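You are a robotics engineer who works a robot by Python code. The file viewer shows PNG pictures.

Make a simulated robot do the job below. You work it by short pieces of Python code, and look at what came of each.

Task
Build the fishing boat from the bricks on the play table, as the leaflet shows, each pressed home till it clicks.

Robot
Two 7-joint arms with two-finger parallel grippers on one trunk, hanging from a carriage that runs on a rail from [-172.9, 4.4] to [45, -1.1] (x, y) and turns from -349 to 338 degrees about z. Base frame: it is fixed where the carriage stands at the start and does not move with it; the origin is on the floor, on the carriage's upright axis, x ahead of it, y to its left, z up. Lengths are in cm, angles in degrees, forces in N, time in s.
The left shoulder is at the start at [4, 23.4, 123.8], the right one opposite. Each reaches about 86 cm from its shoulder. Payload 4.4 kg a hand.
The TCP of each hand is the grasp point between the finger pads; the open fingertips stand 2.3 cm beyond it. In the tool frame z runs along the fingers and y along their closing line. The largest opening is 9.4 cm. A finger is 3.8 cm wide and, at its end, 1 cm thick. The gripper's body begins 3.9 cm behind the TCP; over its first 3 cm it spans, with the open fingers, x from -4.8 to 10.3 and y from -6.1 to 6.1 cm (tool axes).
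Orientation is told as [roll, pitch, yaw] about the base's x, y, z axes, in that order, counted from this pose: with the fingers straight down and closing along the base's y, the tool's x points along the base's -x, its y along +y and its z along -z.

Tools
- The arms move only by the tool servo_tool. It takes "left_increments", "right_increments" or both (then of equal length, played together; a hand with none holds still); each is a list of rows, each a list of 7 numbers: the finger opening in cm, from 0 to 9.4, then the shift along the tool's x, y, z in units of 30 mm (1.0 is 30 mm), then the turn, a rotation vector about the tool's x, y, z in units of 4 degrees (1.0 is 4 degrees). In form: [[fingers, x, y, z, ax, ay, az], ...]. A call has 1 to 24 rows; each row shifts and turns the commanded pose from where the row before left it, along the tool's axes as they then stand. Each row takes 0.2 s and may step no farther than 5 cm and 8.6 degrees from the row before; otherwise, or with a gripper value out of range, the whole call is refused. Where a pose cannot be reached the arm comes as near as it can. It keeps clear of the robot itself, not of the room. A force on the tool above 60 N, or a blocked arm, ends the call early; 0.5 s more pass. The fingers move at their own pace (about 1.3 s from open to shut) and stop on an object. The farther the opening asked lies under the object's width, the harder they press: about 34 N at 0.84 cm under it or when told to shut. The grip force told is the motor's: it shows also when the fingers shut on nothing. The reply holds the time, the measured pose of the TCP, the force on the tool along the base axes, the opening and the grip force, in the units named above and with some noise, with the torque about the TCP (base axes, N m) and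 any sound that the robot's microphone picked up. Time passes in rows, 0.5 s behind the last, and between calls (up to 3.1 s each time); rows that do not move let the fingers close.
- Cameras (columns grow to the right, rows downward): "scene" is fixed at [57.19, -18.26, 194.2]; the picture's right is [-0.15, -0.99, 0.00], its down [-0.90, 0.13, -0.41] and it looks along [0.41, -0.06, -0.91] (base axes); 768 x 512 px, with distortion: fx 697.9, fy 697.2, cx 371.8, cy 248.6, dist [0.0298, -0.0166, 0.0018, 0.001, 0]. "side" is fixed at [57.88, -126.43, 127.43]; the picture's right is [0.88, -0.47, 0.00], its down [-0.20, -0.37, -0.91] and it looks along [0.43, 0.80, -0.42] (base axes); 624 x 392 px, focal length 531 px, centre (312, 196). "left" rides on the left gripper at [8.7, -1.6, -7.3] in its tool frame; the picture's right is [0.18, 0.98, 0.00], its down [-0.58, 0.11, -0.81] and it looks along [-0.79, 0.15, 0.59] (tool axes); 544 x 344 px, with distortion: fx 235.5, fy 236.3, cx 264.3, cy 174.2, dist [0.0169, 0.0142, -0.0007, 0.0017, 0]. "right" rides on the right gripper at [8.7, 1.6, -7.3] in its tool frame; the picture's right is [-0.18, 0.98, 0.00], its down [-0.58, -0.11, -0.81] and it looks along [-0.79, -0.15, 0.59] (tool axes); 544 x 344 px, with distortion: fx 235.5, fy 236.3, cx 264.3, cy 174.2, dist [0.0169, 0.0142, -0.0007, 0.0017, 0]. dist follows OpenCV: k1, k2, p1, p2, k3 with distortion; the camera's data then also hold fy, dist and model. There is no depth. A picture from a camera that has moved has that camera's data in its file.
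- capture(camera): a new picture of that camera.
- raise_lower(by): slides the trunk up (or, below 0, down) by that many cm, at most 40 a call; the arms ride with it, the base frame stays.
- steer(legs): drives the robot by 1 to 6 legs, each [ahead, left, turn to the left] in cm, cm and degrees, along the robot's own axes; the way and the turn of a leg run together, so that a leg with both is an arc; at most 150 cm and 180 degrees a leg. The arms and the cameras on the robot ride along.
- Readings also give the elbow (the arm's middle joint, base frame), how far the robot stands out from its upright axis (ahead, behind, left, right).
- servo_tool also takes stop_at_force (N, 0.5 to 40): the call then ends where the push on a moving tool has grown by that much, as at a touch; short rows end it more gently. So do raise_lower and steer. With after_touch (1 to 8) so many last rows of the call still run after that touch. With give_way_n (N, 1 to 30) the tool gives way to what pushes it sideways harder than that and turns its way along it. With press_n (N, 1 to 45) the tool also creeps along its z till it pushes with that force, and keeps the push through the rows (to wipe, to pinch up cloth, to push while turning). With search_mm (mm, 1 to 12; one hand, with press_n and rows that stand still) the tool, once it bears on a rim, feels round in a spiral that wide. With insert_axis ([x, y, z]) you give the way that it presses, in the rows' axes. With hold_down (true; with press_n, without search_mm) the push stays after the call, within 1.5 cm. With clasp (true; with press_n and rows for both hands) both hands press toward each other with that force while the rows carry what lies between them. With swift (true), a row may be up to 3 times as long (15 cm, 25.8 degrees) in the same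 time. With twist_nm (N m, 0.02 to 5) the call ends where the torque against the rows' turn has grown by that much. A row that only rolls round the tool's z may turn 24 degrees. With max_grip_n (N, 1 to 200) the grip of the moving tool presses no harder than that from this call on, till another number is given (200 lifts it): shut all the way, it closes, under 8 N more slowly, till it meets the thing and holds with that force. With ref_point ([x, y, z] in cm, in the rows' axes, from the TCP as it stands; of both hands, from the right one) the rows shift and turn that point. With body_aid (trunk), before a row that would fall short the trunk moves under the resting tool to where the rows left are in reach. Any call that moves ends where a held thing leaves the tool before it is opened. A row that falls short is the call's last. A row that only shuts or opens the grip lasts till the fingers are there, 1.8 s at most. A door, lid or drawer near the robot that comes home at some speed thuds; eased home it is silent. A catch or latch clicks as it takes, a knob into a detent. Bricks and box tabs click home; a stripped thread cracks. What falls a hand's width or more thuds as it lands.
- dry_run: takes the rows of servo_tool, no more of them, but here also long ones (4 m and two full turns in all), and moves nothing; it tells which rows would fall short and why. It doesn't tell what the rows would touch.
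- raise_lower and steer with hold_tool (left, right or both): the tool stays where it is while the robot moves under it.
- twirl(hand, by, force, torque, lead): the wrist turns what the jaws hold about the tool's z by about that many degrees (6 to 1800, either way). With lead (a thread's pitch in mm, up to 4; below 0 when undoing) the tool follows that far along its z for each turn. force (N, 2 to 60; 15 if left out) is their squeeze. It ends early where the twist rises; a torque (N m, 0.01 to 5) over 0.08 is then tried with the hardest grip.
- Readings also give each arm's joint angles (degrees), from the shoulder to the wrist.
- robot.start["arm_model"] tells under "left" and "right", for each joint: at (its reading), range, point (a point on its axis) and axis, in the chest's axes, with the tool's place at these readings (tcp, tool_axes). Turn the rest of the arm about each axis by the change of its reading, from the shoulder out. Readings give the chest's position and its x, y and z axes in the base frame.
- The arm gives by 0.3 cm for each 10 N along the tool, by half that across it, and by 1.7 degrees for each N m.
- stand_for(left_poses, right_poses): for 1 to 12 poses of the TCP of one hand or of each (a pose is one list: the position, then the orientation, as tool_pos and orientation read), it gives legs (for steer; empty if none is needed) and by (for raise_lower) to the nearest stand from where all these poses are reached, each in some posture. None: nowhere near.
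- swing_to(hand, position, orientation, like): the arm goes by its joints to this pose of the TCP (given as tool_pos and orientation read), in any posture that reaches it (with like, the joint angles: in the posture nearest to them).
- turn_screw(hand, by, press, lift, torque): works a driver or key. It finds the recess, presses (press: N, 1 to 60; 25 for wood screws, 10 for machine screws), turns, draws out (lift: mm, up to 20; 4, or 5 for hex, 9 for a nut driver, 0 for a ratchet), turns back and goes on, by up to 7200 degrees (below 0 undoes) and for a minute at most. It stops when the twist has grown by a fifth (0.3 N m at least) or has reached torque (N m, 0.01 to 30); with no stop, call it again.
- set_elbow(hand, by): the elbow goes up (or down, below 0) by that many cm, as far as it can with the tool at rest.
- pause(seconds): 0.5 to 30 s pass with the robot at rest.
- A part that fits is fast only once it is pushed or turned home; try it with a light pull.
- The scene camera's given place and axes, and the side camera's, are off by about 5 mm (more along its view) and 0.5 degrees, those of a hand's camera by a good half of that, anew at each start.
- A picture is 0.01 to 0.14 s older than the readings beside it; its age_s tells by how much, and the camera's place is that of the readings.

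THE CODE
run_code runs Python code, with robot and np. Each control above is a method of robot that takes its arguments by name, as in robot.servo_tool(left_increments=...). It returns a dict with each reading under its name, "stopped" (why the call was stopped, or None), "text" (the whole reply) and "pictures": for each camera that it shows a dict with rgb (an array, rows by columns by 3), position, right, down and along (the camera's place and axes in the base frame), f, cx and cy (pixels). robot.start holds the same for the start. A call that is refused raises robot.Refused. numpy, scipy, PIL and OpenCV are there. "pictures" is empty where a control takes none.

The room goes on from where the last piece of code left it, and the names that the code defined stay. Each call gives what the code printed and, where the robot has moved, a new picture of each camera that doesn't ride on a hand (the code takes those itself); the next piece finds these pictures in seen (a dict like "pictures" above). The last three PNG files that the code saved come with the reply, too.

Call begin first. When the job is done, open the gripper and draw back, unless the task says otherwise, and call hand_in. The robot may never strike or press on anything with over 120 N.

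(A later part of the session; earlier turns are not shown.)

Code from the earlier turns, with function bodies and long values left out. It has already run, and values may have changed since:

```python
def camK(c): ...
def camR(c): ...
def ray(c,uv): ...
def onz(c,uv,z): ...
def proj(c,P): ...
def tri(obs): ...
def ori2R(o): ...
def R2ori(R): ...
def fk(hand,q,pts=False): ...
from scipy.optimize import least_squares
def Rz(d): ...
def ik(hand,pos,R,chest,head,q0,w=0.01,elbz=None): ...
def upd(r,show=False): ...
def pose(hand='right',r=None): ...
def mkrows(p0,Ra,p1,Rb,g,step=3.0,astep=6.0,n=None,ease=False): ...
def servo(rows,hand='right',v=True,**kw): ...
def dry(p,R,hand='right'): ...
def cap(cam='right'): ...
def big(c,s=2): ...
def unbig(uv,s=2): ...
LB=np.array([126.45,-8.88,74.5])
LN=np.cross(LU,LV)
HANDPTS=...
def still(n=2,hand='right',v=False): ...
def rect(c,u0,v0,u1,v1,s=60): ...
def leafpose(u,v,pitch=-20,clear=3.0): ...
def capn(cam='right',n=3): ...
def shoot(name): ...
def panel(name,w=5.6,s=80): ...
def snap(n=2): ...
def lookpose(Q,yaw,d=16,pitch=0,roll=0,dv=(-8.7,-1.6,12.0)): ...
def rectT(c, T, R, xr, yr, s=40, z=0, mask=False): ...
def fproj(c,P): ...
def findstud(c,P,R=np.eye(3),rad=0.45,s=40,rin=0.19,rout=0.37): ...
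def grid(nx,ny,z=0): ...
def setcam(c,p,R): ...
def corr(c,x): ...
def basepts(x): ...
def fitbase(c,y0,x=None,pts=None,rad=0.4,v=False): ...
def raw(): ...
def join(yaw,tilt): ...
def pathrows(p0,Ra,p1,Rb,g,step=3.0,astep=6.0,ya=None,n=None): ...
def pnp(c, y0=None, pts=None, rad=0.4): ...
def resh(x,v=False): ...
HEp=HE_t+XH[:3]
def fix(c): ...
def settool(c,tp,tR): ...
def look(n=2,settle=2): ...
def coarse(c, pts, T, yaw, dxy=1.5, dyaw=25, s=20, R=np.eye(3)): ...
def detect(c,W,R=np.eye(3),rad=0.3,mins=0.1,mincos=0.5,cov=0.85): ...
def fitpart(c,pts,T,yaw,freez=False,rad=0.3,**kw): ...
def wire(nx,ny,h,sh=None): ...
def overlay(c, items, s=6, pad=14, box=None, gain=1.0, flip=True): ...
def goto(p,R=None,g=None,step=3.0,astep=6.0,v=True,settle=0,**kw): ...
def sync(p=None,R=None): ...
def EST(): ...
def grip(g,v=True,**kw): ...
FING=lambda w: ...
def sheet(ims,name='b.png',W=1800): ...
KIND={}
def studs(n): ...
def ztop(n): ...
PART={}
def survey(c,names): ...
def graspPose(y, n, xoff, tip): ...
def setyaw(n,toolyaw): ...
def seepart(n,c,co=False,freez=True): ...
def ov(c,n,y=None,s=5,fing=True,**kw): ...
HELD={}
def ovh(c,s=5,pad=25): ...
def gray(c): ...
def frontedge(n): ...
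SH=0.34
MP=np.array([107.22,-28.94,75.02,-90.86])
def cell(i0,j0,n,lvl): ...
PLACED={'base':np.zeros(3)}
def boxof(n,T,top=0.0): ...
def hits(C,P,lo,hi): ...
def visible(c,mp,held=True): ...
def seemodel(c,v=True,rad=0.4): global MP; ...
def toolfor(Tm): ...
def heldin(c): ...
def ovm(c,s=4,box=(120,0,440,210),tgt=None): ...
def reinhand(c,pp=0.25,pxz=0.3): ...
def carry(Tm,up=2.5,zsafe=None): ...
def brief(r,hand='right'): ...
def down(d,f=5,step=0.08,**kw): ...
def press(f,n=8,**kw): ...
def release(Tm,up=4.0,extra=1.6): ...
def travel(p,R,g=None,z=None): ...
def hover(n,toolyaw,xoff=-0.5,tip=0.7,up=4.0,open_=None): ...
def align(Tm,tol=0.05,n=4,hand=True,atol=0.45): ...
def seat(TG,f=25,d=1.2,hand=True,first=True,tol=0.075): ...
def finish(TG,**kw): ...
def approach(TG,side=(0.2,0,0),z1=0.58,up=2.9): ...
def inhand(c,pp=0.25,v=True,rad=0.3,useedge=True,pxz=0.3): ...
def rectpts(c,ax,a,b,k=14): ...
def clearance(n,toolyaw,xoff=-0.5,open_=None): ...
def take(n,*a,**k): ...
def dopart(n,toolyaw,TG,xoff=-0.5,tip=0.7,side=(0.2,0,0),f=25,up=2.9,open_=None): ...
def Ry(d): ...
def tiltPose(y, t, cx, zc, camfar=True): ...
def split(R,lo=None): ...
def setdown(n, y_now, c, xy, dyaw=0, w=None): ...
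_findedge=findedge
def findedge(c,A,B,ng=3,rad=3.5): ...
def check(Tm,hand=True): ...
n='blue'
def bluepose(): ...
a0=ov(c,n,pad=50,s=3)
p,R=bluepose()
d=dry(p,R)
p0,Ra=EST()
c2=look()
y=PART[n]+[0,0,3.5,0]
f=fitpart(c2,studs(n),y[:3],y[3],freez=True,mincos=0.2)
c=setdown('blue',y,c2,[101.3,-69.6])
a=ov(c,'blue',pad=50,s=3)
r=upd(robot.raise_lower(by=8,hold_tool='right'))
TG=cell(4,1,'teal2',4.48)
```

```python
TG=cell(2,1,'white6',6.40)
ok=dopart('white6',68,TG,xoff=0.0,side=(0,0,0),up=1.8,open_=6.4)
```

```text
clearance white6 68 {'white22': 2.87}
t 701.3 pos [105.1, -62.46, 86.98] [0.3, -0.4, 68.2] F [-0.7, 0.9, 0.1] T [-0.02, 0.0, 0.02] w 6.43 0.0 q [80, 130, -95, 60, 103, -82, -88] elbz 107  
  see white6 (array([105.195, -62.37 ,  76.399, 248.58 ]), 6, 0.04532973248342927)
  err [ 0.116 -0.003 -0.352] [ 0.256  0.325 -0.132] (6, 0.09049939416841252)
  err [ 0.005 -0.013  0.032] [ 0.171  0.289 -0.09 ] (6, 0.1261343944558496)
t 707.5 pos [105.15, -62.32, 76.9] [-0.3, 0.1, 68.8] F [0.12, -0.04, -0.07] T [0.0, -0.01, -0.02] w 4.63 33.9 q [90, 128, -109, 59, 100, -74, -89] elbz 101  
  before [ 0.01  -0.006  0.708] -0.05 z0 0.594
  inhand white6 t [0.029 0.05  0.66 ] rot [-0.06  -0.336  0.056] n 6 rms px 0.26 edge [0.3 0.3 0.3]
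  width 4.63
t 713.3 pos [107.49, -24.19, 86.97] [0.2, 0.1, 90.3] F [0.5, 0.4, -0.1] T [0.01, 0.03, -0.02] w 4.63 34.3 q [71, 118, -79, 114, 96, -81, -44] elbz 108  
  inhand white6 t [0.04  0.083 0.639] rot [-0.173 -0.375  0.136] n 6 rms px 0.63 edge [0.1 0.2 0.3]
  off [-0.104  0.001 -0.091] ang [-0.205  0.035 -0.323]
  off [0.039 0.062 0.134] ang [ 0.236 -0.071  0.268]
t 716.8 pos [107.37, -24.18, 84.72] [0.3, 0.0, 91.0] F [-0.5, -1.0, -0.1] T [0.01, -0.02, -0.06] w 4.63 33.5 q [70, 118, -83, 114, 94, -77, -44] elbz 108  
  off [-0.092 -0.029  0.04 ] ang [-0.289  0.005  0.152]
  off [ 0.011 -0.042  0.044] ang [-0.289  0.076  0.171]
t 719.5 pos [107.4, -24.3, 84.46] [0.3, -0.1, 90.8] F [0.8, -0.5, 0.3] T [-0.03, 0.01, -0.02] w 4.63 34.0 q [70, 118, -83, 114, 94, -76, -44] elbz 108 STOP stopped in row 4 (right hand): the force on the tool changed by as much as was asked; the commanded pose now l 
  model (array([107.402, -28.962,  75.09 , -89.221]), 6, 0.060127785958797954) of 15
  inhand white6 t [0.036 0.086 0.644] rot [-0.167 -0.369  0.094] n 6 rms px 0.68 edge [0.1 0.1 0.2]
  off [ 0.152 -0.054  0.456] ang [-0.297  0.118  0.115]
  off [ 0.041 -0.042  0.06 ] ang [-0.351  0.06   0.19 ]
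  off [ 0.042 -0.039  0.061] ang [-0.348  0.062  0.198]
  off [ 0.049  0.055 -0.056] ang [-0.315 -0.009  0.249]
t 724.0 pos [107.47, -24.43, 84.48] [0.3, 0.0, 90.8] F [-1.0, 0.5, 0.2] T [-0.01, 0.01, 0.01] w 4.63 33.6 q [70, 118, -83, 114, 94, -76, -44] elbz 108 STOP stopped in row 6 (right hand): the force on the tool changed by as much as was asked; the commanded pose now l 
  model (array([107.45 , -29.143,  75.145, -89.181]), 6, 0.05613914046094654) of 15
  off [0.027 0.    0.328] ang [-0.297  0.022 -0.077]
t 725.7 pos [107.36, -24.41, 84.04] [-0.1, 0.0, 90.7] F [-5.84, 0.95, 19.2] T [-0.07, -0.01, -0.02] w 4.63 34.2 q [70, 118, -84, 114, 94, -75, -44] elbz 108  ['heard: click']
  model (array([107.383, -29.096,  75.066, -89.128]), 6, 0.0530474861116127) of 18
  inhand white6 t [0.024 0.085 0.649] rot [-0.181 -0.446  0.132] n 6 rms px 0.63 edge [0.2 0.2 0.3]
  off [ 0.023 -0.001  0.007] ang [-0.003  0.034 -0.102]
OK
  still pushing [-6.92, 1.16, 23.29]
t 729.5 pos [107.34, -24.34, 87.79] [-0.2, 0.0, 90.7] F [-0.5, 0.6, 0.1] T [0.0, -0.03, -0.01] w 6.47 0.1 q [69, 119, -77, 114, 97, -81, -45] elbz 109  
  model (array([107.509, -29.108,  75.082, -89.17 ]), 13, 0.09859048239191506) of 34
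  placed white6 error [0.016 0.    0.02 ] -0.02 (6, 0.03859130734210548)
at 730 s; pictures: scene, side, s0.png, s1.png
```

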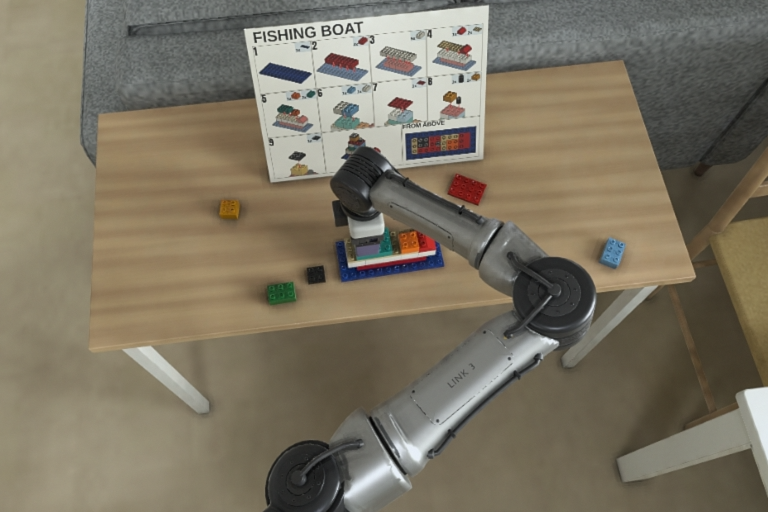

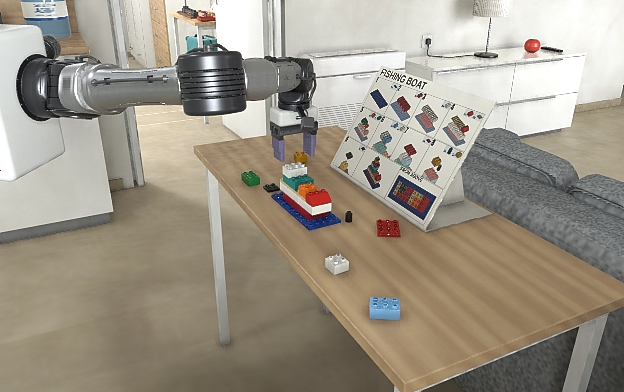

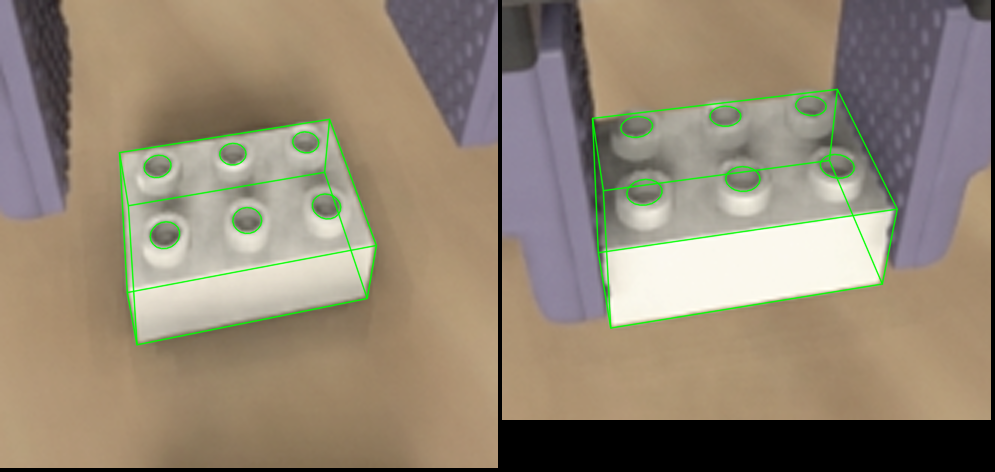

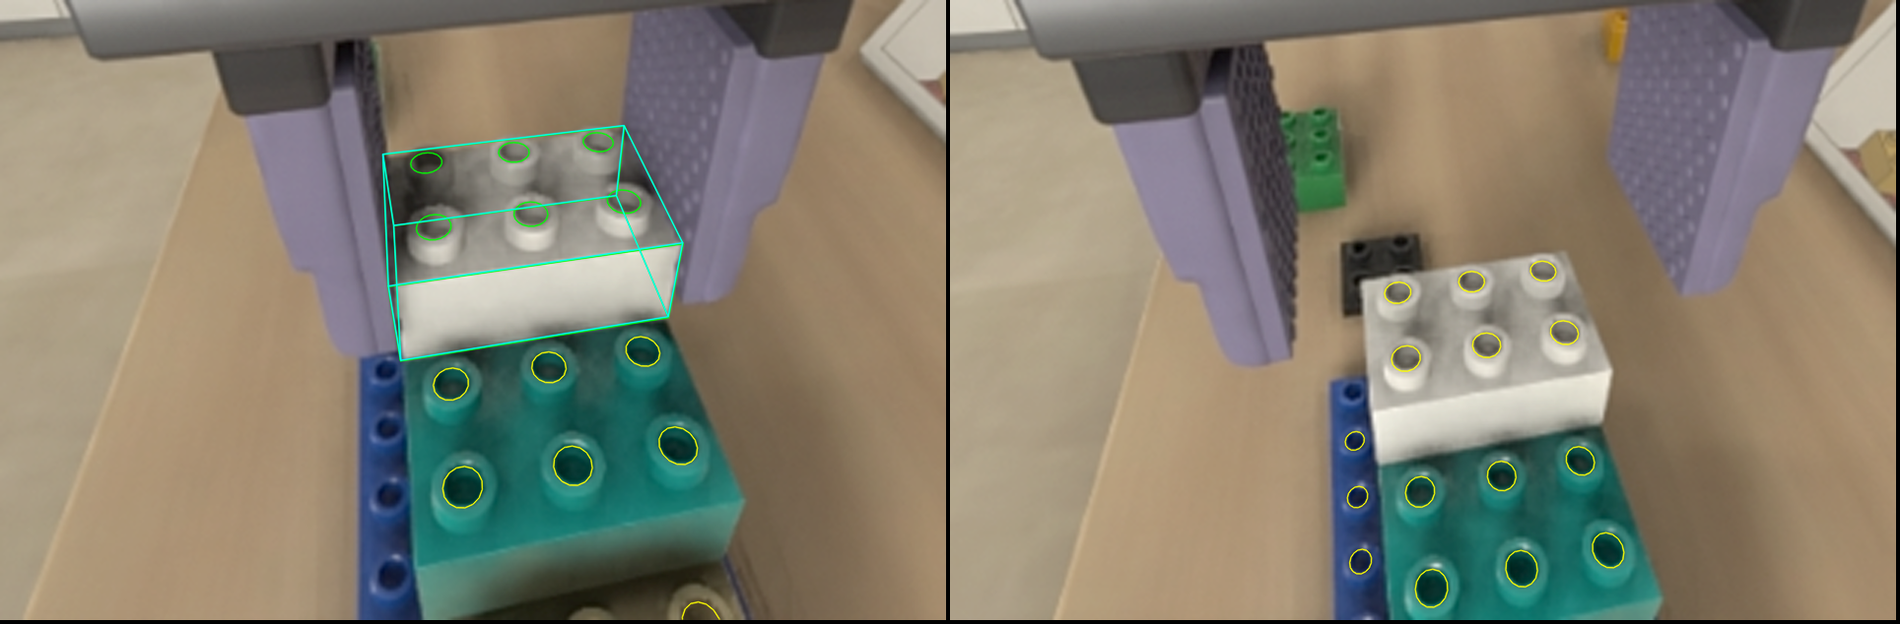

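```python
def visible(c,mp,held=True):
    Rm=Rz(mp[3]); C=Rm.T@(c['position']-mp[:3]); out=[]
    ring=np.array([[0,0,0.03],[.4,0,.03],[-.4,0,.03],[0,.37,.03],[0,-.37,.03]])
    for n,T in PLACED.items():
        for P in studs(n)+T:
            Q=P+ring; ok=True
            for m,U in PLACED.items():
                if m==n: continue
                lo,hi=boxof(m,U,-SH+0.02)
                if hits(C,Q,lo,hi).any() or hits(C,Q,lo+[.3,.3,0],hi+[-.3,-.3,SH-0.02]).any(): ok=False;break
            if not ok: continue
            Qt=(Q@Rm.T+mp[:3]-c['TP'])@c['TR']; w=c['w']/2
            bx=[([-2,w-0.05,-4],[2,w+1.5,2.35]),([-2,-w-1.5,-4],[2,-w+0.05,2.35]),([-4.8,-6.1,-9],[2.6,6.1,-3.6])]
            if held and HELD.get('n'):
                nx,ny,h=KIND[HELD['n']]; t=HELD['t']; bx.append((t+[-nx*.8-.05,-ny*.8-.05,0],t+[nx*.8+.05,ny*.8+.05,SH+h+.05]))
            if any(hits(HEp,Qt,np.array(lo),np.array(hi)).any() for lo,hi in bx): continue
            out.append(P)
    return np.array(out)
y=setyaw('blue',57); p,R=graspPose(y,'blue',-0.5,0.7); print(dry(p+[0,0,11],R)); print(dry(p,R))
TG=cell(4,1,'blue',6.40)
ok=dopart('blue',57,TG,open_=6.4)
```

```text
every row is in reach
every row is in reach
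clearance blue 57 {}
t 734.3 pos [101.51, -70.02, 89.05] [0.4, 0.1, 56.6] F [0.4, 0.4, -0.9] T [0.02, -0.01, -0.02] w 6.47 0.1 q [79, 128, -94, 41, 104, -87, -93] elbz 106  
  see blue (array([101.267, -69.734,  76.394, 236.634]), 6, 0.03242941975624638)
  err [ 0.121  0.027 -0.372] [0.036 0.113 0.157] (6, 0.0758613040504063)
  err [ 0.134 -0.031 -0.124] [0.001 0.11  0.047] (6, 0.16126863246270257)
  err [-0.112 -0.112  0.161] [0.04  0.143 0.038] (6, 0.24868234526199318)
  err [-0.033  0.05  -0.119] [0.108 0.159 0.057] (6, 0.09751209707347454)
t 743.2 pos [101.04, -70.25, 77.15] [-0.2, -0.1, 56.6] F [-0.23, -0.03, -0.01] T [0.03, -0.03, 0.02] w 4.65 34.2 q [96, 127, -109, 38, 98, -78, -94] elbz 100  
  before [-0.523  0.058  0.859] -0.0 z0 0.794
  inhand blue t [-0.522  0.044  0.815] rot [-0.013 -0.263 -0.128] n 6 rms px 0.2 edge [0.3 0.3 0.3]
  width 4.65
t 749.5 pos [107.47, -28.16, 88.78] [-0.1, -0.2, 90.8] F [-0.2, 0.5, 0.4] T [-0.02, 0.04, -0.03] w 4.65 33.9 q [68, 123, -77, 111, 99, -81, -51] elbz 109  
  inhand blue t [-0.511  0.08   0.789] rot [-0.165 -0.13   0.163] n 6 rms px 0.41 edge [-0.1  0.1  0.2]
  off [-0.18  -0.091 -0.035] ang [ 0.059  0.218 -0.354]
  off [ 0.014 -0.011 -0.064] ang [-0.15  -0.33   0.054]
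t 753.7 pos [107.52, -28.27, 84.79] [0.1, -0.1, 91.3] F [0.3, 0.6, -0.6] T [0.02, 0.02, -0.02] w 4.65 34.3 q [69, 122, -83, 111, 96, -76, -51] elbz 109  
  off [ 0.043 -0.151  0.034] ang [-0.084  0.095  0.412]
  off [0.074 0.045 0.041] ang [-0.065  0.094  0.404]
  off [0.093 0.034 0.055] ang [-0.064  0.094  0.452]
  off [-0.005  0.051  0.036] ang [-0.032  0.136 -0.063]
t 758.8 pos [107.63, -28.04, 84.57] [0.1, -0.2, 90.8] F [-0.1, -0.2, -0.6] T [-0.01, 0.02, 0.02] w 4.65 34.2 q [69, 122, -83, 111, 96, -75, -51] elbz 109 STOP stopped in row 7 (right hand): the force on the tool changed by as much as was asked; the commanded pose now l 
  model (array([107.547, -29.046,  75.205, -88.927]), 8, 0.28803433793394273) of 22
  inhand blue t [-0.515  0.08   0.795] rot [-0.139 -0.102  0.145] n 6 rms px 0.4 edge [-0.1  0.1  0.2]
  off [0.013 0.015 0.289] ang [-0.054  0.106 -0.311]
t 760.5 pos [107.67, -28.0, 84.15] [0.1, -0.3, 90.8] F [-5.79, 0.07, 19.24] T [0.04, 0.09, 0.03] w 4.65 34.0 q [68, 121, -84, 111, 96, -74, -50] elbz 109  ['heard: click']
  model (array([107.561, -29.043,  75.069, -89.101]), 11, 0.31445577514292017) of 25
  inhand blue t [-0.521  0.083  0.798] rot [-0.135 -0.139  0.144] n 6 rms px 0.41 edge [-0.1  0.1  0.2]
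  off [ 0.025  0.005 -0.008] ang [-0.001  0.281 -0.148]
OK
  still pushing [-7.28, 0.18, 23.91]
t 764.6 pos [107.51, -28.16, 87.98] [-0.1, 0.3, 90.8] F [0.0, -1.0, 0.8] T [0.02, 0.03, -0.01] w 6.45 0.0 q [68, 123, -78, 111, 99, -80, -51] elbz 110  
  model (array([107.584, -29.05 ,  75.037, -89.005]), 22, 0.21284733192437968) of 38
  placed blue error [ 0.036 -0.007  0.04 ] -0.03 (6, 0.06614399949996341)
at 765 s; pictures: scene, side, s0.png, s1.png
```

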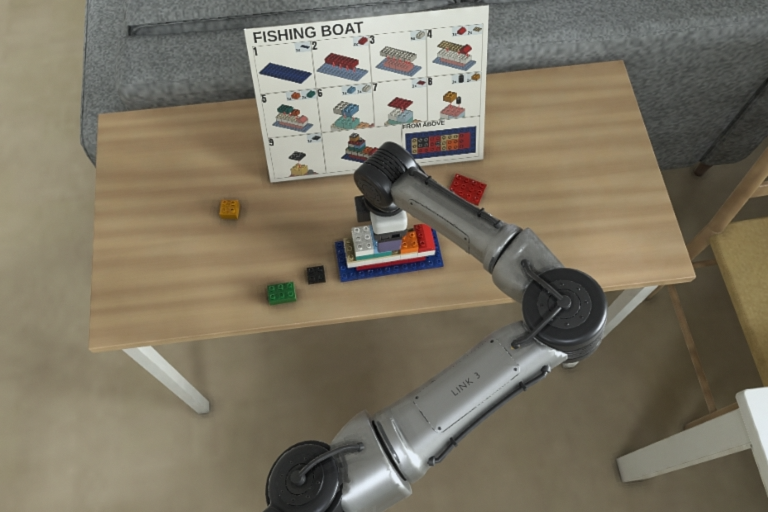

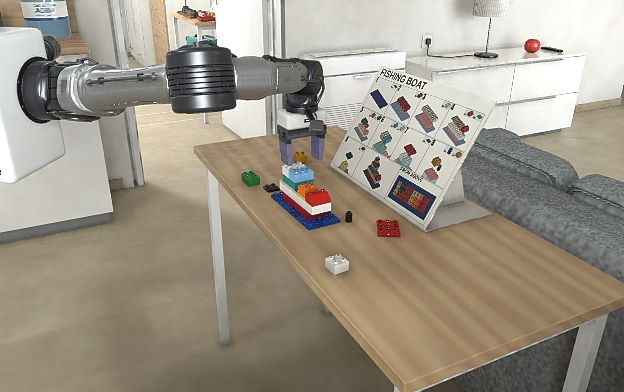

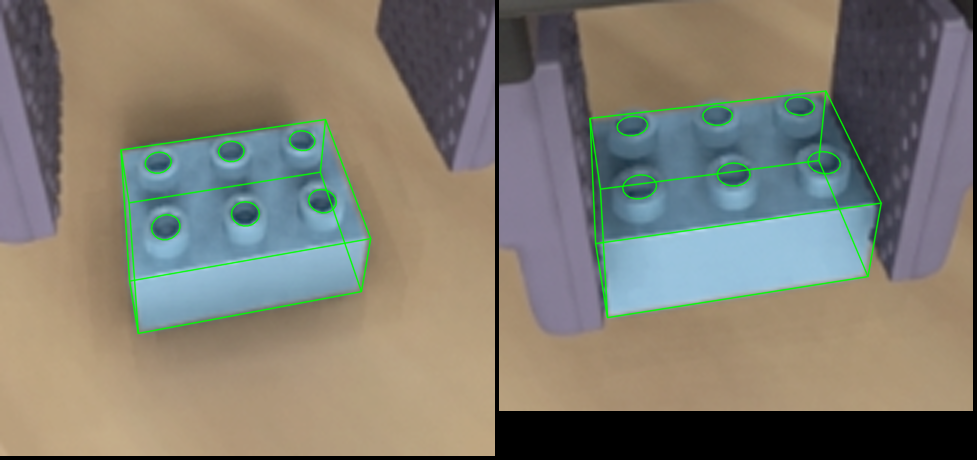

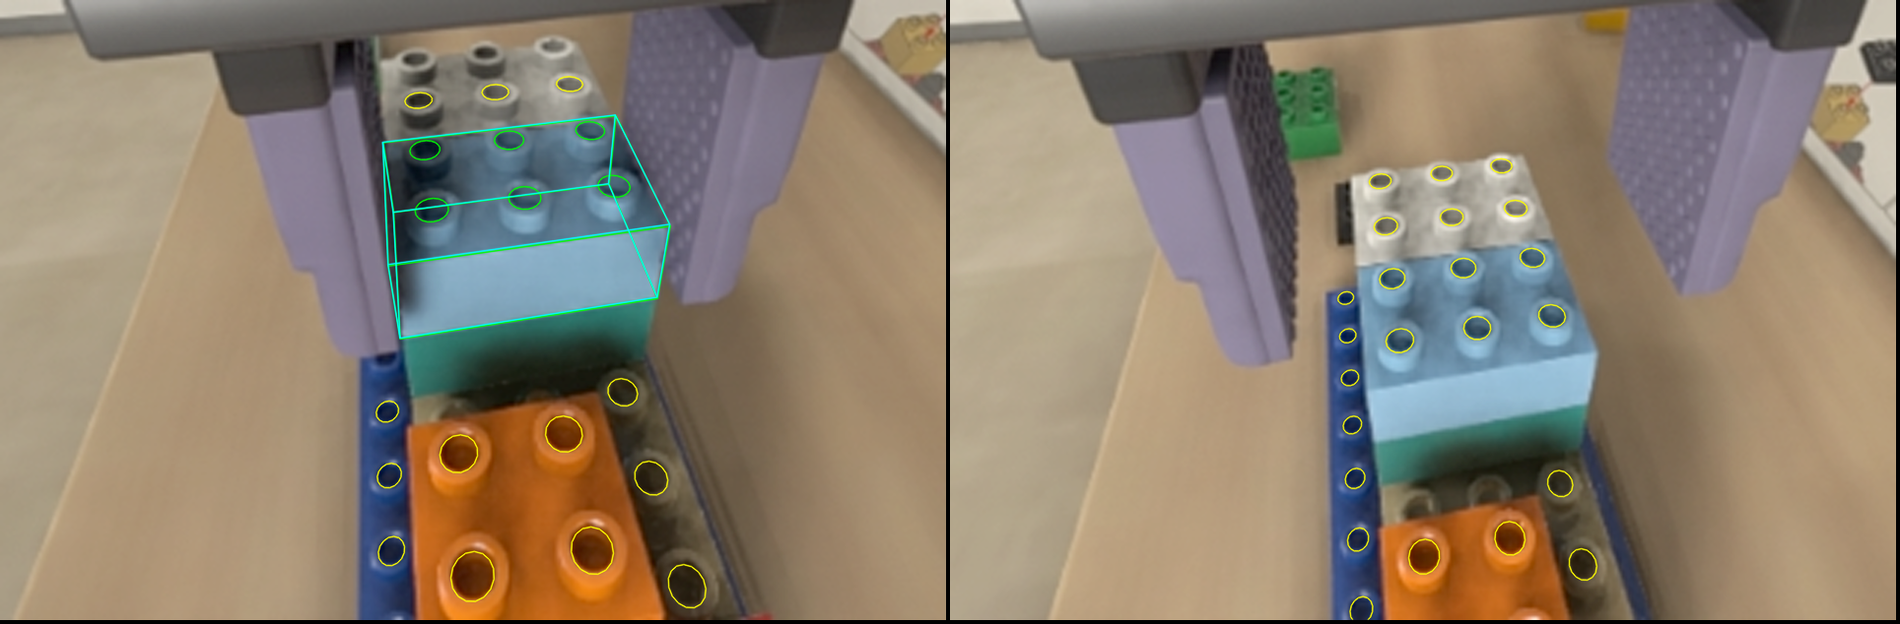

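```python
def fitmodel(c,edges,v=True,rad=0.35):
    pts=visible(c,MP); y=MP.copy(); y0=MP.copy()
    for it in range(2):
        Rm=Rz(y[3]); o=detect(c,pts@Rm.T+y[:3],rad=rad if it==0 else 0.2,mins=0.1,mincos=0.55) if len(pts) else []
        E=[]
        for A,B in edges:
            A=np.array(A,float);B=np.array(B,float)
            E+=[(A+e[0]*(B-A),e[1],e[2],e[3]) for e in _findedge(c,Rm@A+y[:3],Rm@B+y[:3],ng=3 if np.linalg.norm(B-A)>2 else 1,rad=5 if it==0 else 2.5) if e[3]>5]
        def r2(y):
            Rm=Rz(y[3])
            rs=(fproj(c,pts[[q[0] for q in o]]@Rm.T+y[:3])-np.array([q[1] for q in o])).ravel()/0.25 if o else []
            re=[(fproj(c,Rm@e[0]+y[:3])[0]-e[1])@e[2]/0.4 for e in E]
            return np.r_[rs,re,(y[2]-75.08)/0.06,(y[3]-y0[3])/0.4,(y[:2]-y0[:2])/0.5]
        s=least_squares(r2,y,loss='soft_l1',f_scale=1.5); y=s.x
    sd=np.sqrt(np.diag(np.linalg.inv(s.jac.T@s.jac)))
    if v: print('  model',y,'studs',len(o),'rms',round(float(0.25*np.sqrt(np.mean(s.fun[:2*len(o)]**2))),2) if o else None,'edges',np.round(s.fun[2*len(o):-4]*0.4,1),'sd',sd)
    return y,len(o),len(E),sd
zt=lambda lvl: lvl-SH
EDGES=[((-0.01,-2.0,zt(6.4)),(-0.01,2.0,zt(6.4))),((-0.01,-2.39,zt(8.32)-0.5),(-0.01,-2.39,zt(6.4)+0.1)),((-0.01,2.39,zt(8.32)-0.5),(-0.01,2.39,zt(6.4)+0.1))]
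c=look(); sync(c['TP'],c['TR']); seemodel(c); fitmodel(c,EDGES)
Rm=Rz(MP[3])
for A,B in EDGES: print([(round(e[3]),round(e[4],2)) for e in _findedge(c,Rm@np.array(A)+MP[:3],Rm@np.array(B)+MP[:3])])
clearance('redplate',58,0,6.4)
y=setyaw('redplate',58); p,R=graspPose(y,'redplate',0,0.13); H=p+HANDPTS@R.T; print('leaflet clearance',((H-LB)@LN).min(),dry(p+[0,0,11],R))
```

```text
model (array([107.584, -29.06 ,  75.044, -89.015]), 22, 0.22193836608980166) of 38
  model [107.585 -29.055  75.039 -88.995] studs 22 rms 0.22 edges [ 0.3  0.2  0.2  0.5 -0.4] sd [0.006 0.012 0.017 0.08 ]
[(51, -0.3), (52, -0.2), (55, -0.2)]
[(104, -0.5), (94, -0.6), (93, -0.5)]
[(74, 0.3), (78, 0.3), (76, 0.5)]
clearance redplate 58 {'blackround': 2.99}
leaflet clearance 0.07184992677873588 every row is in reach
at 766 s; pictures: scene, side
```

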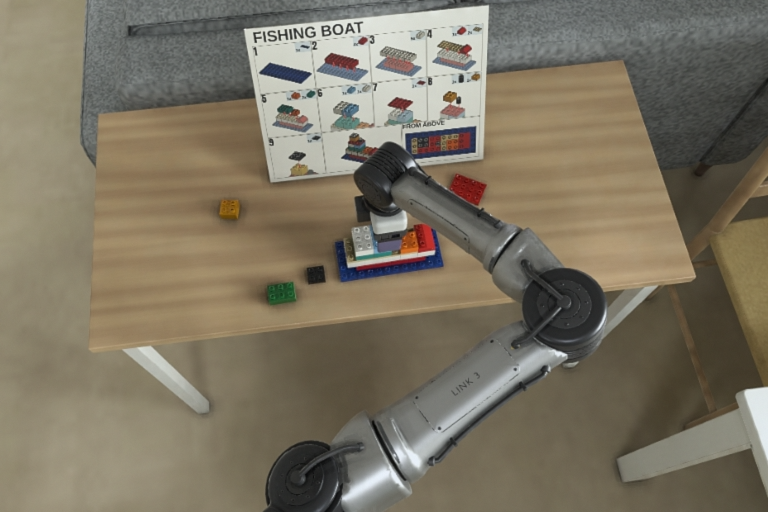

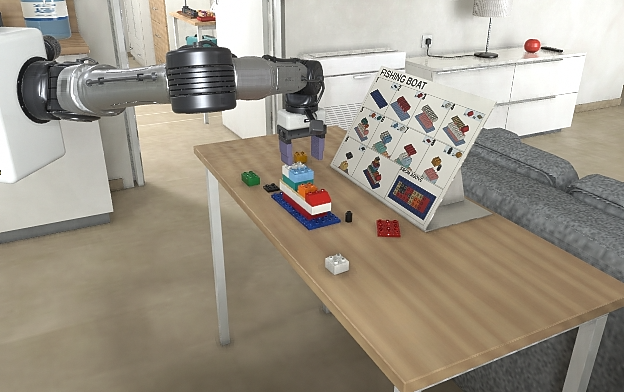

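```python
def handpts(w): return np.array([[x,y,2.3] for x in(-1.9,1.9) for y in(-w/2-1,w/2+1)]+[[x,y,-2] for x in(-2.1,2.1) for y in(-w/2-2,w/2+2)]+[[x,y,z] for x in(-4.8,10.3) for y in(-6.1,6.1) for z in(-3.9,-6.9)])
p,R=graspPose(PART['redplate'],'redplate',-0.3,0.13); print('leaflet clearance',np.round((p+handpts(6.0)@R.T-LB)@LN,1))
_seemodel=seemodel
def seemodel(c,v=True,rad=0.4):
    global MP
    if not EDGES: return _seemodel(c,v,rad)
    y,ns,ne,sd=fitmodel(c,EDGES,v=True)
    if ns+ne>=4 and sd[:2].max()<0.12: MP=y; return y
    print('  !! model not seen')
c=hover('redplate',58,-0.3,0.13,open_=6.0); a=ov(c,'redplate',pad=70,s=3)
c1,c2=take('redplate',-0.3,0.13); HELD['z0']+=0.07
sheet([a,ovh(c2,3,30)],'s0.png')
```

```text
leaflet clearance [ 1.5  7.5  3.1  9.1  2.8 10.3  4.6 12.1  1.8  3.3 10.9 12.4  8.3  9.8 17.4 18.9]
t 768.4 pos [118.97, -46.04, 88.72] [0.0, -0.1, 58.1] F [0.2, -0.8, 0.5] T [0.02, -0.02, 0.0] w 6.02 0.1 q [66, 113, -79, 63, 104, -84, -57] elbz 107  
  see redplate (array([118.803, -46.079,  75.089, 238.265]), 12, 0.07550687657135229)
  err [ 0.091  0.096 -0.412] [-0.027  0.174  0.266] (12, 0.13690997520693995)
  err [0.    0.033 0.   ] [-0.049  0.057  0.274] (12, 0.18985718524148779)
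t 775.2 pos [118.8, -46.41, 76.47] [0.0, -0.1, 58.1] F [-0.18, -0.05, -0.25] T [0.0, 0.01, 0.0] w 4.69 33.8 q [71, 108, -102, 60, 112, -67, -60] elbz 104  
  before [-0.326  0.019  1.45 ] 0.07 z0 1.39
  inhand redplate t [-0.31   0.047  1.391] rot [ 0.027 -0.121 -0.198] n 12 rms px 0.13 edge [0.2 0.2 0.2]
  width 4.69
at 777 s; pictures: scene, side, s0.png
```

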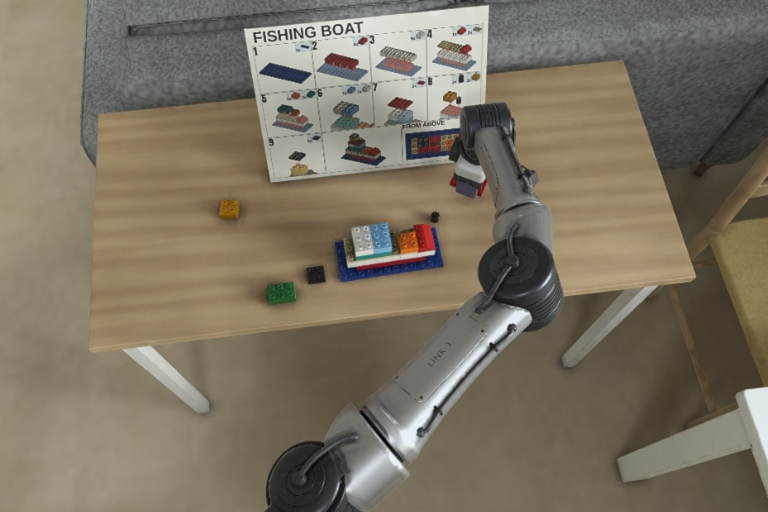

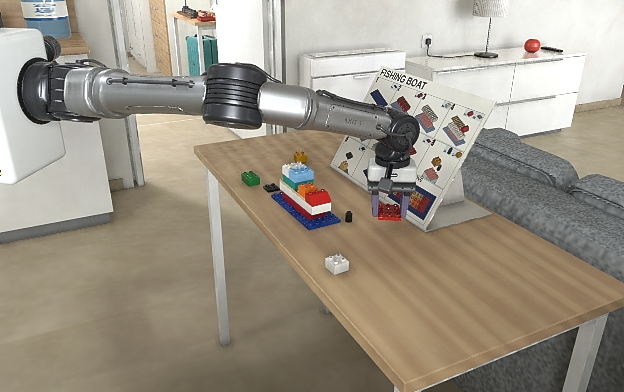

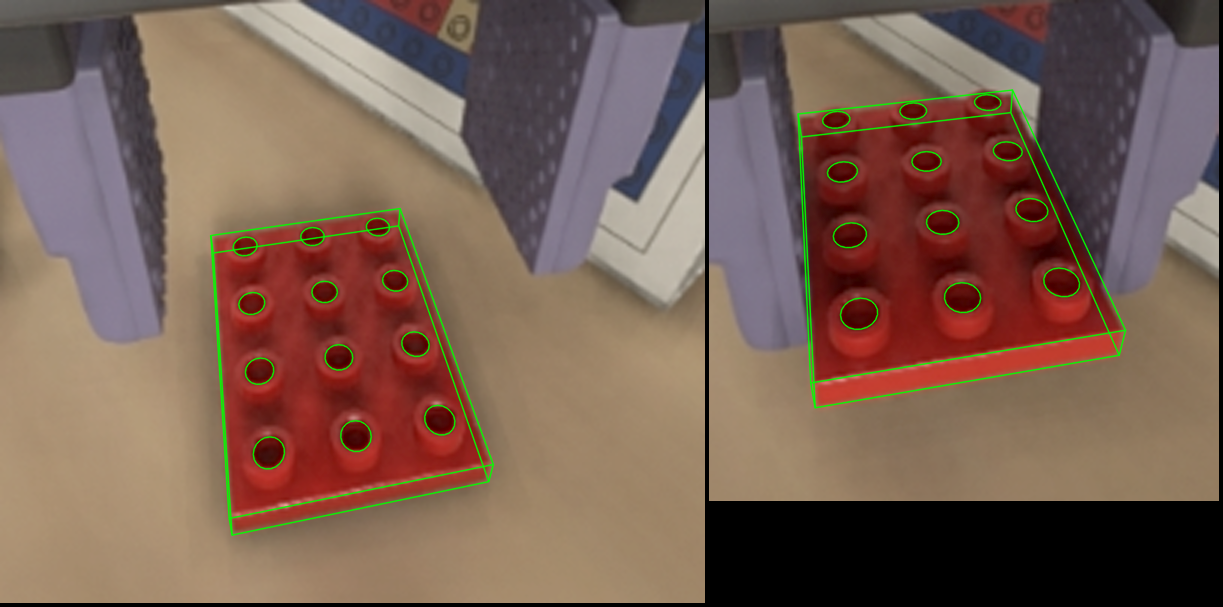

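```python
HELD['z0']=1.40
TG=cell(2,1,'redplate',8.32)
c=approach(TG,side=(0,0,0),up=1.8)
if c is None: c=check(TG)
sheet([ovm(c,tgt=('redplate',TG),s=3)],'s1.png')
```

```text
t 780.3 pos [107.47, -26.16, 89.13] [0.3, 0.1, 91.3] F [0.1, -0.1, -0.7] T [-0.03, 0.01, 0.01] w 4.69 34.0 q [67, 121, -76, 112, 99, -81, -48] elbz 110  
  model [107.586 -28.913  75.102 -88.795] studs 2 rms 0.17 edges [ 0.3  0.2 -0.   0.5 -0.2] sd [0.013 0.02  0.048 0.194]
  inhand redplate t [-0.304  0.059  1.388] rot [-0.051 -0.197 -0.061] n 12 rms px 0.17 edge [-0.2 -0.1 -0.1]
  off [0.103 0.127 0.12 ] ang [-0.204 -0.104 -0.031]
  model [107.445 -28.995  75.113 -88.747] studs 3 rms 0.24 edges [ 0.3  0.1 -0.   0.5 -0.2] sd [0.012 0.019 0.046 0.155]
  off [-0.018  0.009  0.113] ang [-0.387 -0.088 -0.058]
t 784.0 pos [107.58, -26.19, 86.0] [-0.2, 0.2, 91.2] F [-0.5, -0.4, 0.5] T [-0.02, 0.04, 0.02] w 4.69 33.6 q [66, 120, -80, 113, 97, -76, -48] elbz 110  
  model [107.597 -29.034  75.05  -88.641] studs 2 rms 0.1 edges [ 0.3  0.1 -0.1  0.6 -0.4] sd [0.012 0.02  0.044 0.189]
  off [ 0.066 -0.05   0.003] ang [ 0.237 -0.237 -0.106]
  model [107.579 -29.083  75.099 -88.728] studs 3 rms 0.18 edges [ 0.3  0.1 -0.1  0.4 -0.3] sd [0.011 0.019 0.041 0.154]
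  off [-0.006 -0.048  0.052] ang [ 0.192 -0.207 -0.005]
at 785 s; pictures: scene, side, s1.png
```

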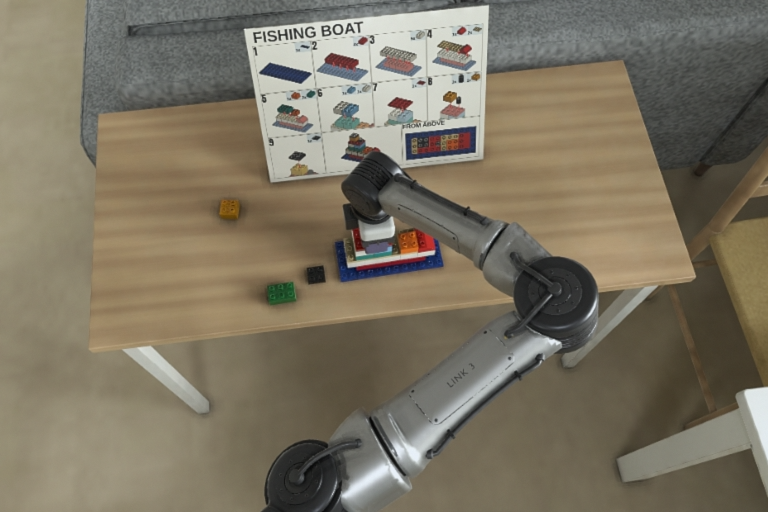

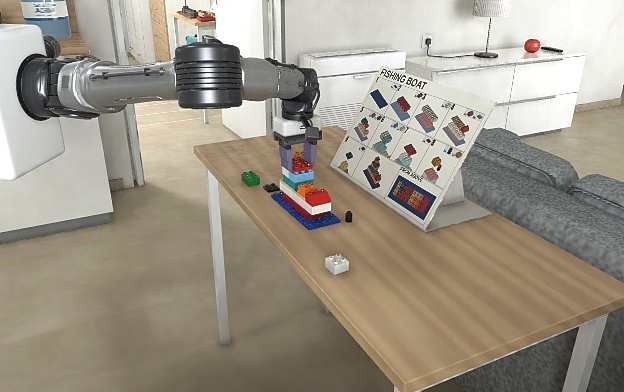

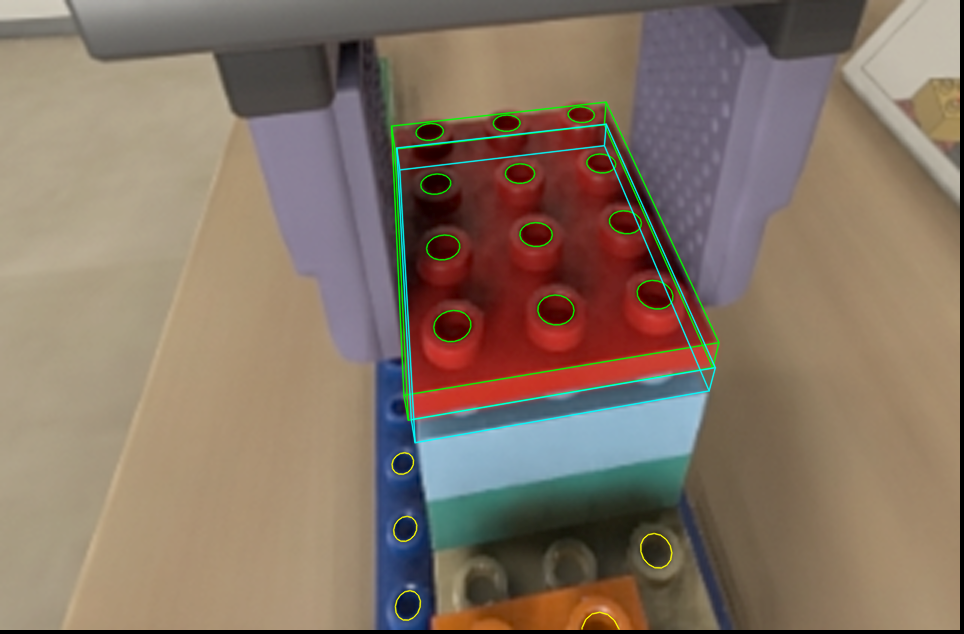

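```python
ok=finish(TG,f=35)
```

```text
t 787.4 pos [107.61, -26.15, 85.74] [-0.2, 0.2, 91.1] F [0.6, -0.4, 0.3] T [0.07, 0.03, -0.07] w 4.69 33.8 q [66, 120, -80, 113, 96, -75, -48] elbz 110 STOP stopped in row 7 (right hand): the force on the tool changed by as much as was asked; the commanded pose now l 
  model [107.546 -28.956  75.105 -88.317] studs 2 rms 0.19 edges [ 0.4  0.2  0.1  0.7 -0.2] sd [0.013 0.021 0.046 0.205]
  inhand redplate t [-0.314  0.059  1.394] rot [-0.064 -0.207 -0.05 ] n 12 rms px 0.16 edge []
  off [-0.027  0.037  0.319] ang [ 0.122 -0.244 -0.537]
t 789.1 pos [107.67, -26.17, 85.36] [0.0, -0.2, 91.1] F [-7.57, 1.35, 26.01] T [0.16, 0.38, -0.05] w 4.69 34.1 q [66, 120, -81, 113, 97, -74, -48] elbz 110  ['heard: click']
  model [107.603 -29.034  75.067 -88.315] studs 2 rms 0.14 edges [ 0.2  0.1 -0.1  0.8 -0.4] sd [0.012 0.021 0.043 0.184]
  inhand redplate t [-0.331  0.061  1.405] rot [-0.048 -0.234 -0.057] n 12 rms px 0.18 edge [0.2 0.2 0.2]
  off [-0.042  0.037 -0.058] ang [-0.008  0.146 -0.486]
OK
  still pushing [-9.83, 1.64, 35.29]
t 792.9 pos [107.42, -26.25, 89.25] [0.0, -0.2, 91.1] F [-1.1, -0.7, 0.6] T [0.01, 0.0, 0.01] w 6.39 0.0 q [66, 122, -75, 113, 100, -80, -49] elbz 111  
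  model [107.548 -28.986  75.143 -88.579] studs 17 rms 0.15 edges [ 0.6  0.5  0.4  0.2 -0.6] sd [0.008 0.015 0.023 0.095]
  placed redplate error [0.018 0.001 0.024] -0.17 (12, 0.06447065661680491)
at 793 s; pictures: scene, side, s1.png
```

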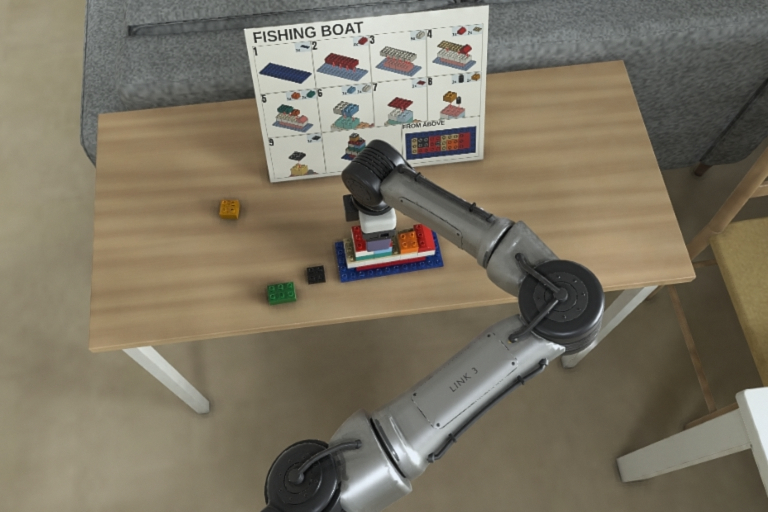

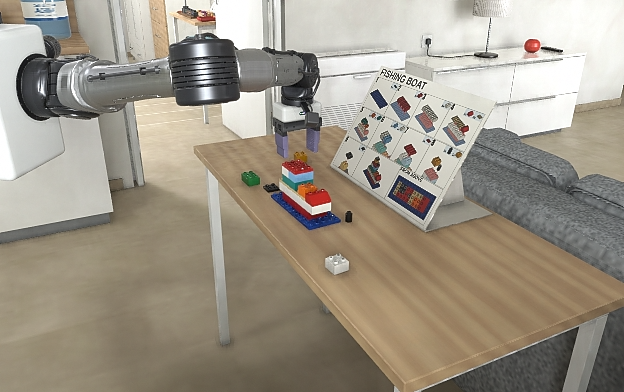

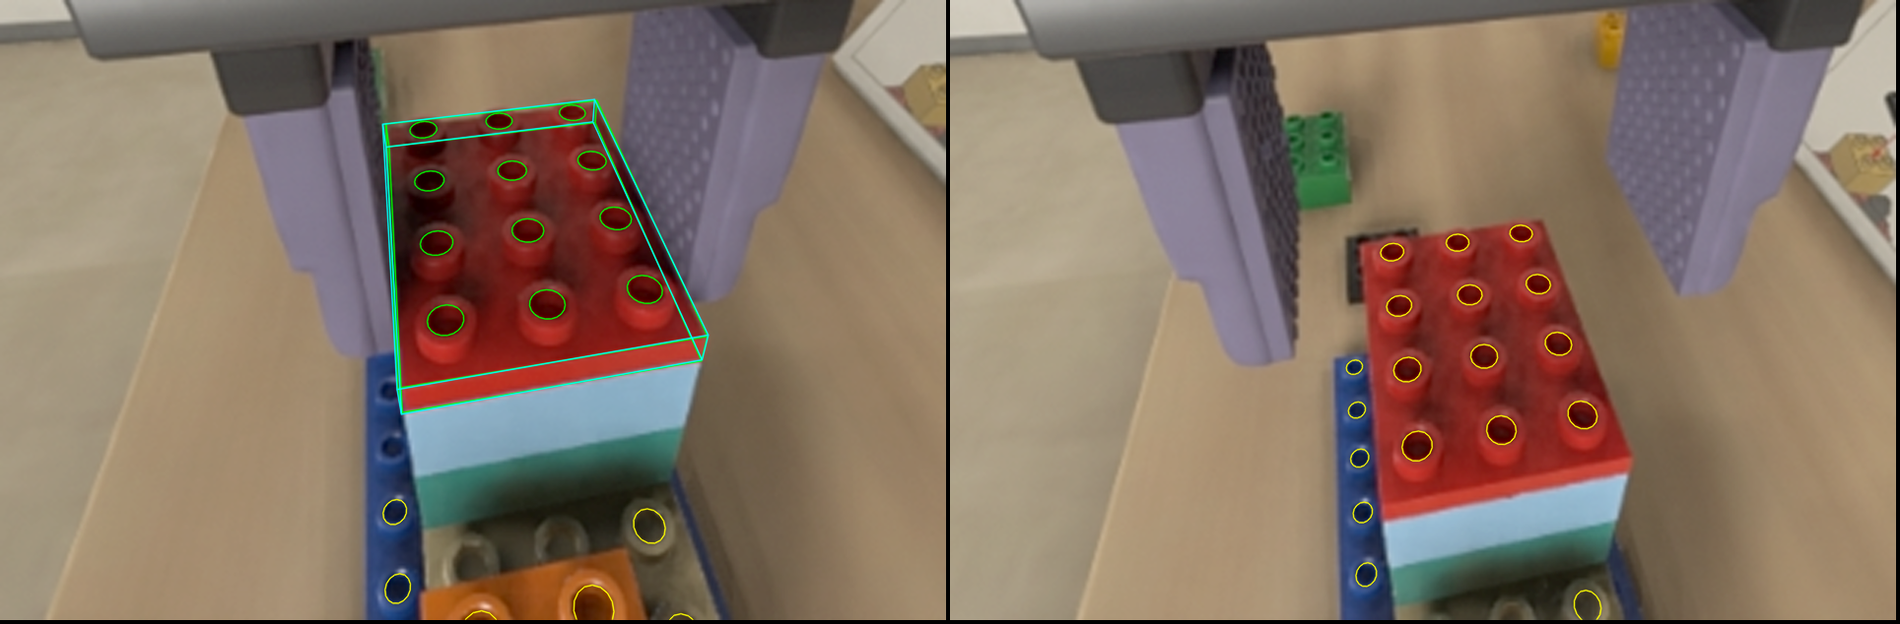

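```python
r=upd(robot.raise_lower(by=4,hold_tool='right')); brief(r); sync()
EDGES=[]
TG=cell(2,2,'yellow',8.96); print(TG)
ok=dopart('yellow',-11,TG,xoff=0.0,tip=0.72,side=(0,0,0),up=1.8,f=20)
```

```text
t 794.7 pos [107.42, -26.25, 89.25] [0.0, -0.2, 91.1] F [0.4, 0.3, 0.9] T [0.0, 0.0, -0.01] w 6.39 0.0 q [66, 120, -81, 113, 97, -74, -48] elbz 114  
[-4.8   0.8  10.88]
clearance yellow -11 {}
t 799.4 pos [121.1, -0.62, 89.6] [-0.5, -0.1, -10.9] F [0.0, 0.2, 0.1] T [-0.01, -0.02, 0.0] w 5.14 0.1 q [67, 75, -62, 82, 83, -95, 67] elbz 104  
  see yellow (array([121.094,  -0.498,  76.292, 169.049]), 4, 0.056962427719176555)
  !! off command [0.196 0.468 0.038] [ 0.079 -0.117  0.151]
  err [-0.056 -0.305 -0.403] [-0.136  0.159 -0.061] (4, 0.6042757136021704)
  err [-0.027 -0.003 -0.011] [-0.049  0.144 -0.102] (4, 0.6545914313133759)
t 805.6 pos [121.21, -0.53, 77.13] [0.1, -0.1, -10.8] F [0.14, -0.25, 0.31] T [0.02, 0.03, -0.02] w 3.05 33.9 q [58, 72, -69, 77, 83, -78, 66] elbz 100  
  before [ 0.028 -0.009  0.77 ] 0.13 z0 0.74
  inhand yellow t [0.079 0.034 0.722] rot [-0.004  0.195 -0.122] n 4 rms px 0.48 edge [-0.3 -0.3 -0.3]
  width 3.05
t 813.1 pos [108.34, -24.16, 89.6] [-0.1, -0.3, 91.3] F [0.4, -0.4, -0.2] T [0.0, 0.0, 0.02] w 3.05 33.7 q [63, 118, -78, 112, 97, -74, -46] elbz 114  
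  inhand yellow t [0.13  0.074 0.692] rot [-0.069  0.01   0.133] n 4 rms px 0.47 edge [-0.1 -0.  -0. ]
  off [-0.033 -0.109 -0.024] ang [ 0.091  0.072 -0.252]
t 815.5 pos [108.31, -24.08, 87.48] [-0.2, -0.3, 91.6] F [-0.1, 0.0, 0.5] T [0.01, 0.0, 0.01] w 3.05 33.8 q [64, 117, -81, 112, 96, -72, -46] elbz 113  
  off [-0.023  0.02   0.184] ang [0.034 0.117 0.268]
  off [-0.019  0.019 -0.007] ang [0.125 0.143 0.168]
t 818.8 pos [108.34, -24.15, 86.95] [-0.1, -0.3, 91.6] F [0.4, 1.4, 0.5] T [0.01, 0.01, -0.05] w 3.05 34.1 q [63, 116, -81, 112, 96, -71, -45] elbz 113 STOP stopped in row 6 (right hand): the force on the tool changed by as much as was asked; the commanded pose now l 
  model (array([107.582, -29.03 ,  75.059, -88.505]), 6, 0.09920610358291582) of 19
  inhand yellow t [0.128 0.075 0.693] rot [-0.065  0.003  0.123] n 4 rms px 0.48 edge [-0.1 -0.  -0. ]
  off [ 0.009 -0.002  0.302] ang [0.104 0.17  0.049]
t 820.6 pos [108.37, -24.02, 86.57] [0.2, -0.3, 91.4] F [-4.84, 0.85, 16.66] T [-0.05, 0.21, -0.05] w 3.05 33.8 q [63, 116, -82, 112, 96, -71, -45] elbz 113  ['heard: click']
  model (array([107.561, -28.907,  74.999, -88.758]), 6, 0.10068234703445698) of 19
  inhand yellow t [0.117 0.075 0.697] rot [-0.069 -0.051  0.134] n 4 rms px 0.49 edge [-0.  -0.   0.1]
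  off [-0.002  0.004  0.003] ang [-0.168  0.103  0.173]
OK
  still pushing [-5.81, 1.5, 20.91]
t 824.5 pos [108.43, -24.07, 90.51] [0.0, 0.2, 91.6] F [-0.2, 0.2, -0.1] T [-0.03, 0.05, 0.01] w 4.8 0.1 q [63, 118, -76, 112, 98, -76, -46] elbz 114  
  model (array([107.562, -28.976,  75.116, -88.534]), 10, 0.10308219696888204) of 25
  placed yellow error [0.025 0.    0.036] 0.16 (4, 0.07790615186796482)
at 825 s; pictures: scene, side, s0.png, s1.png
```

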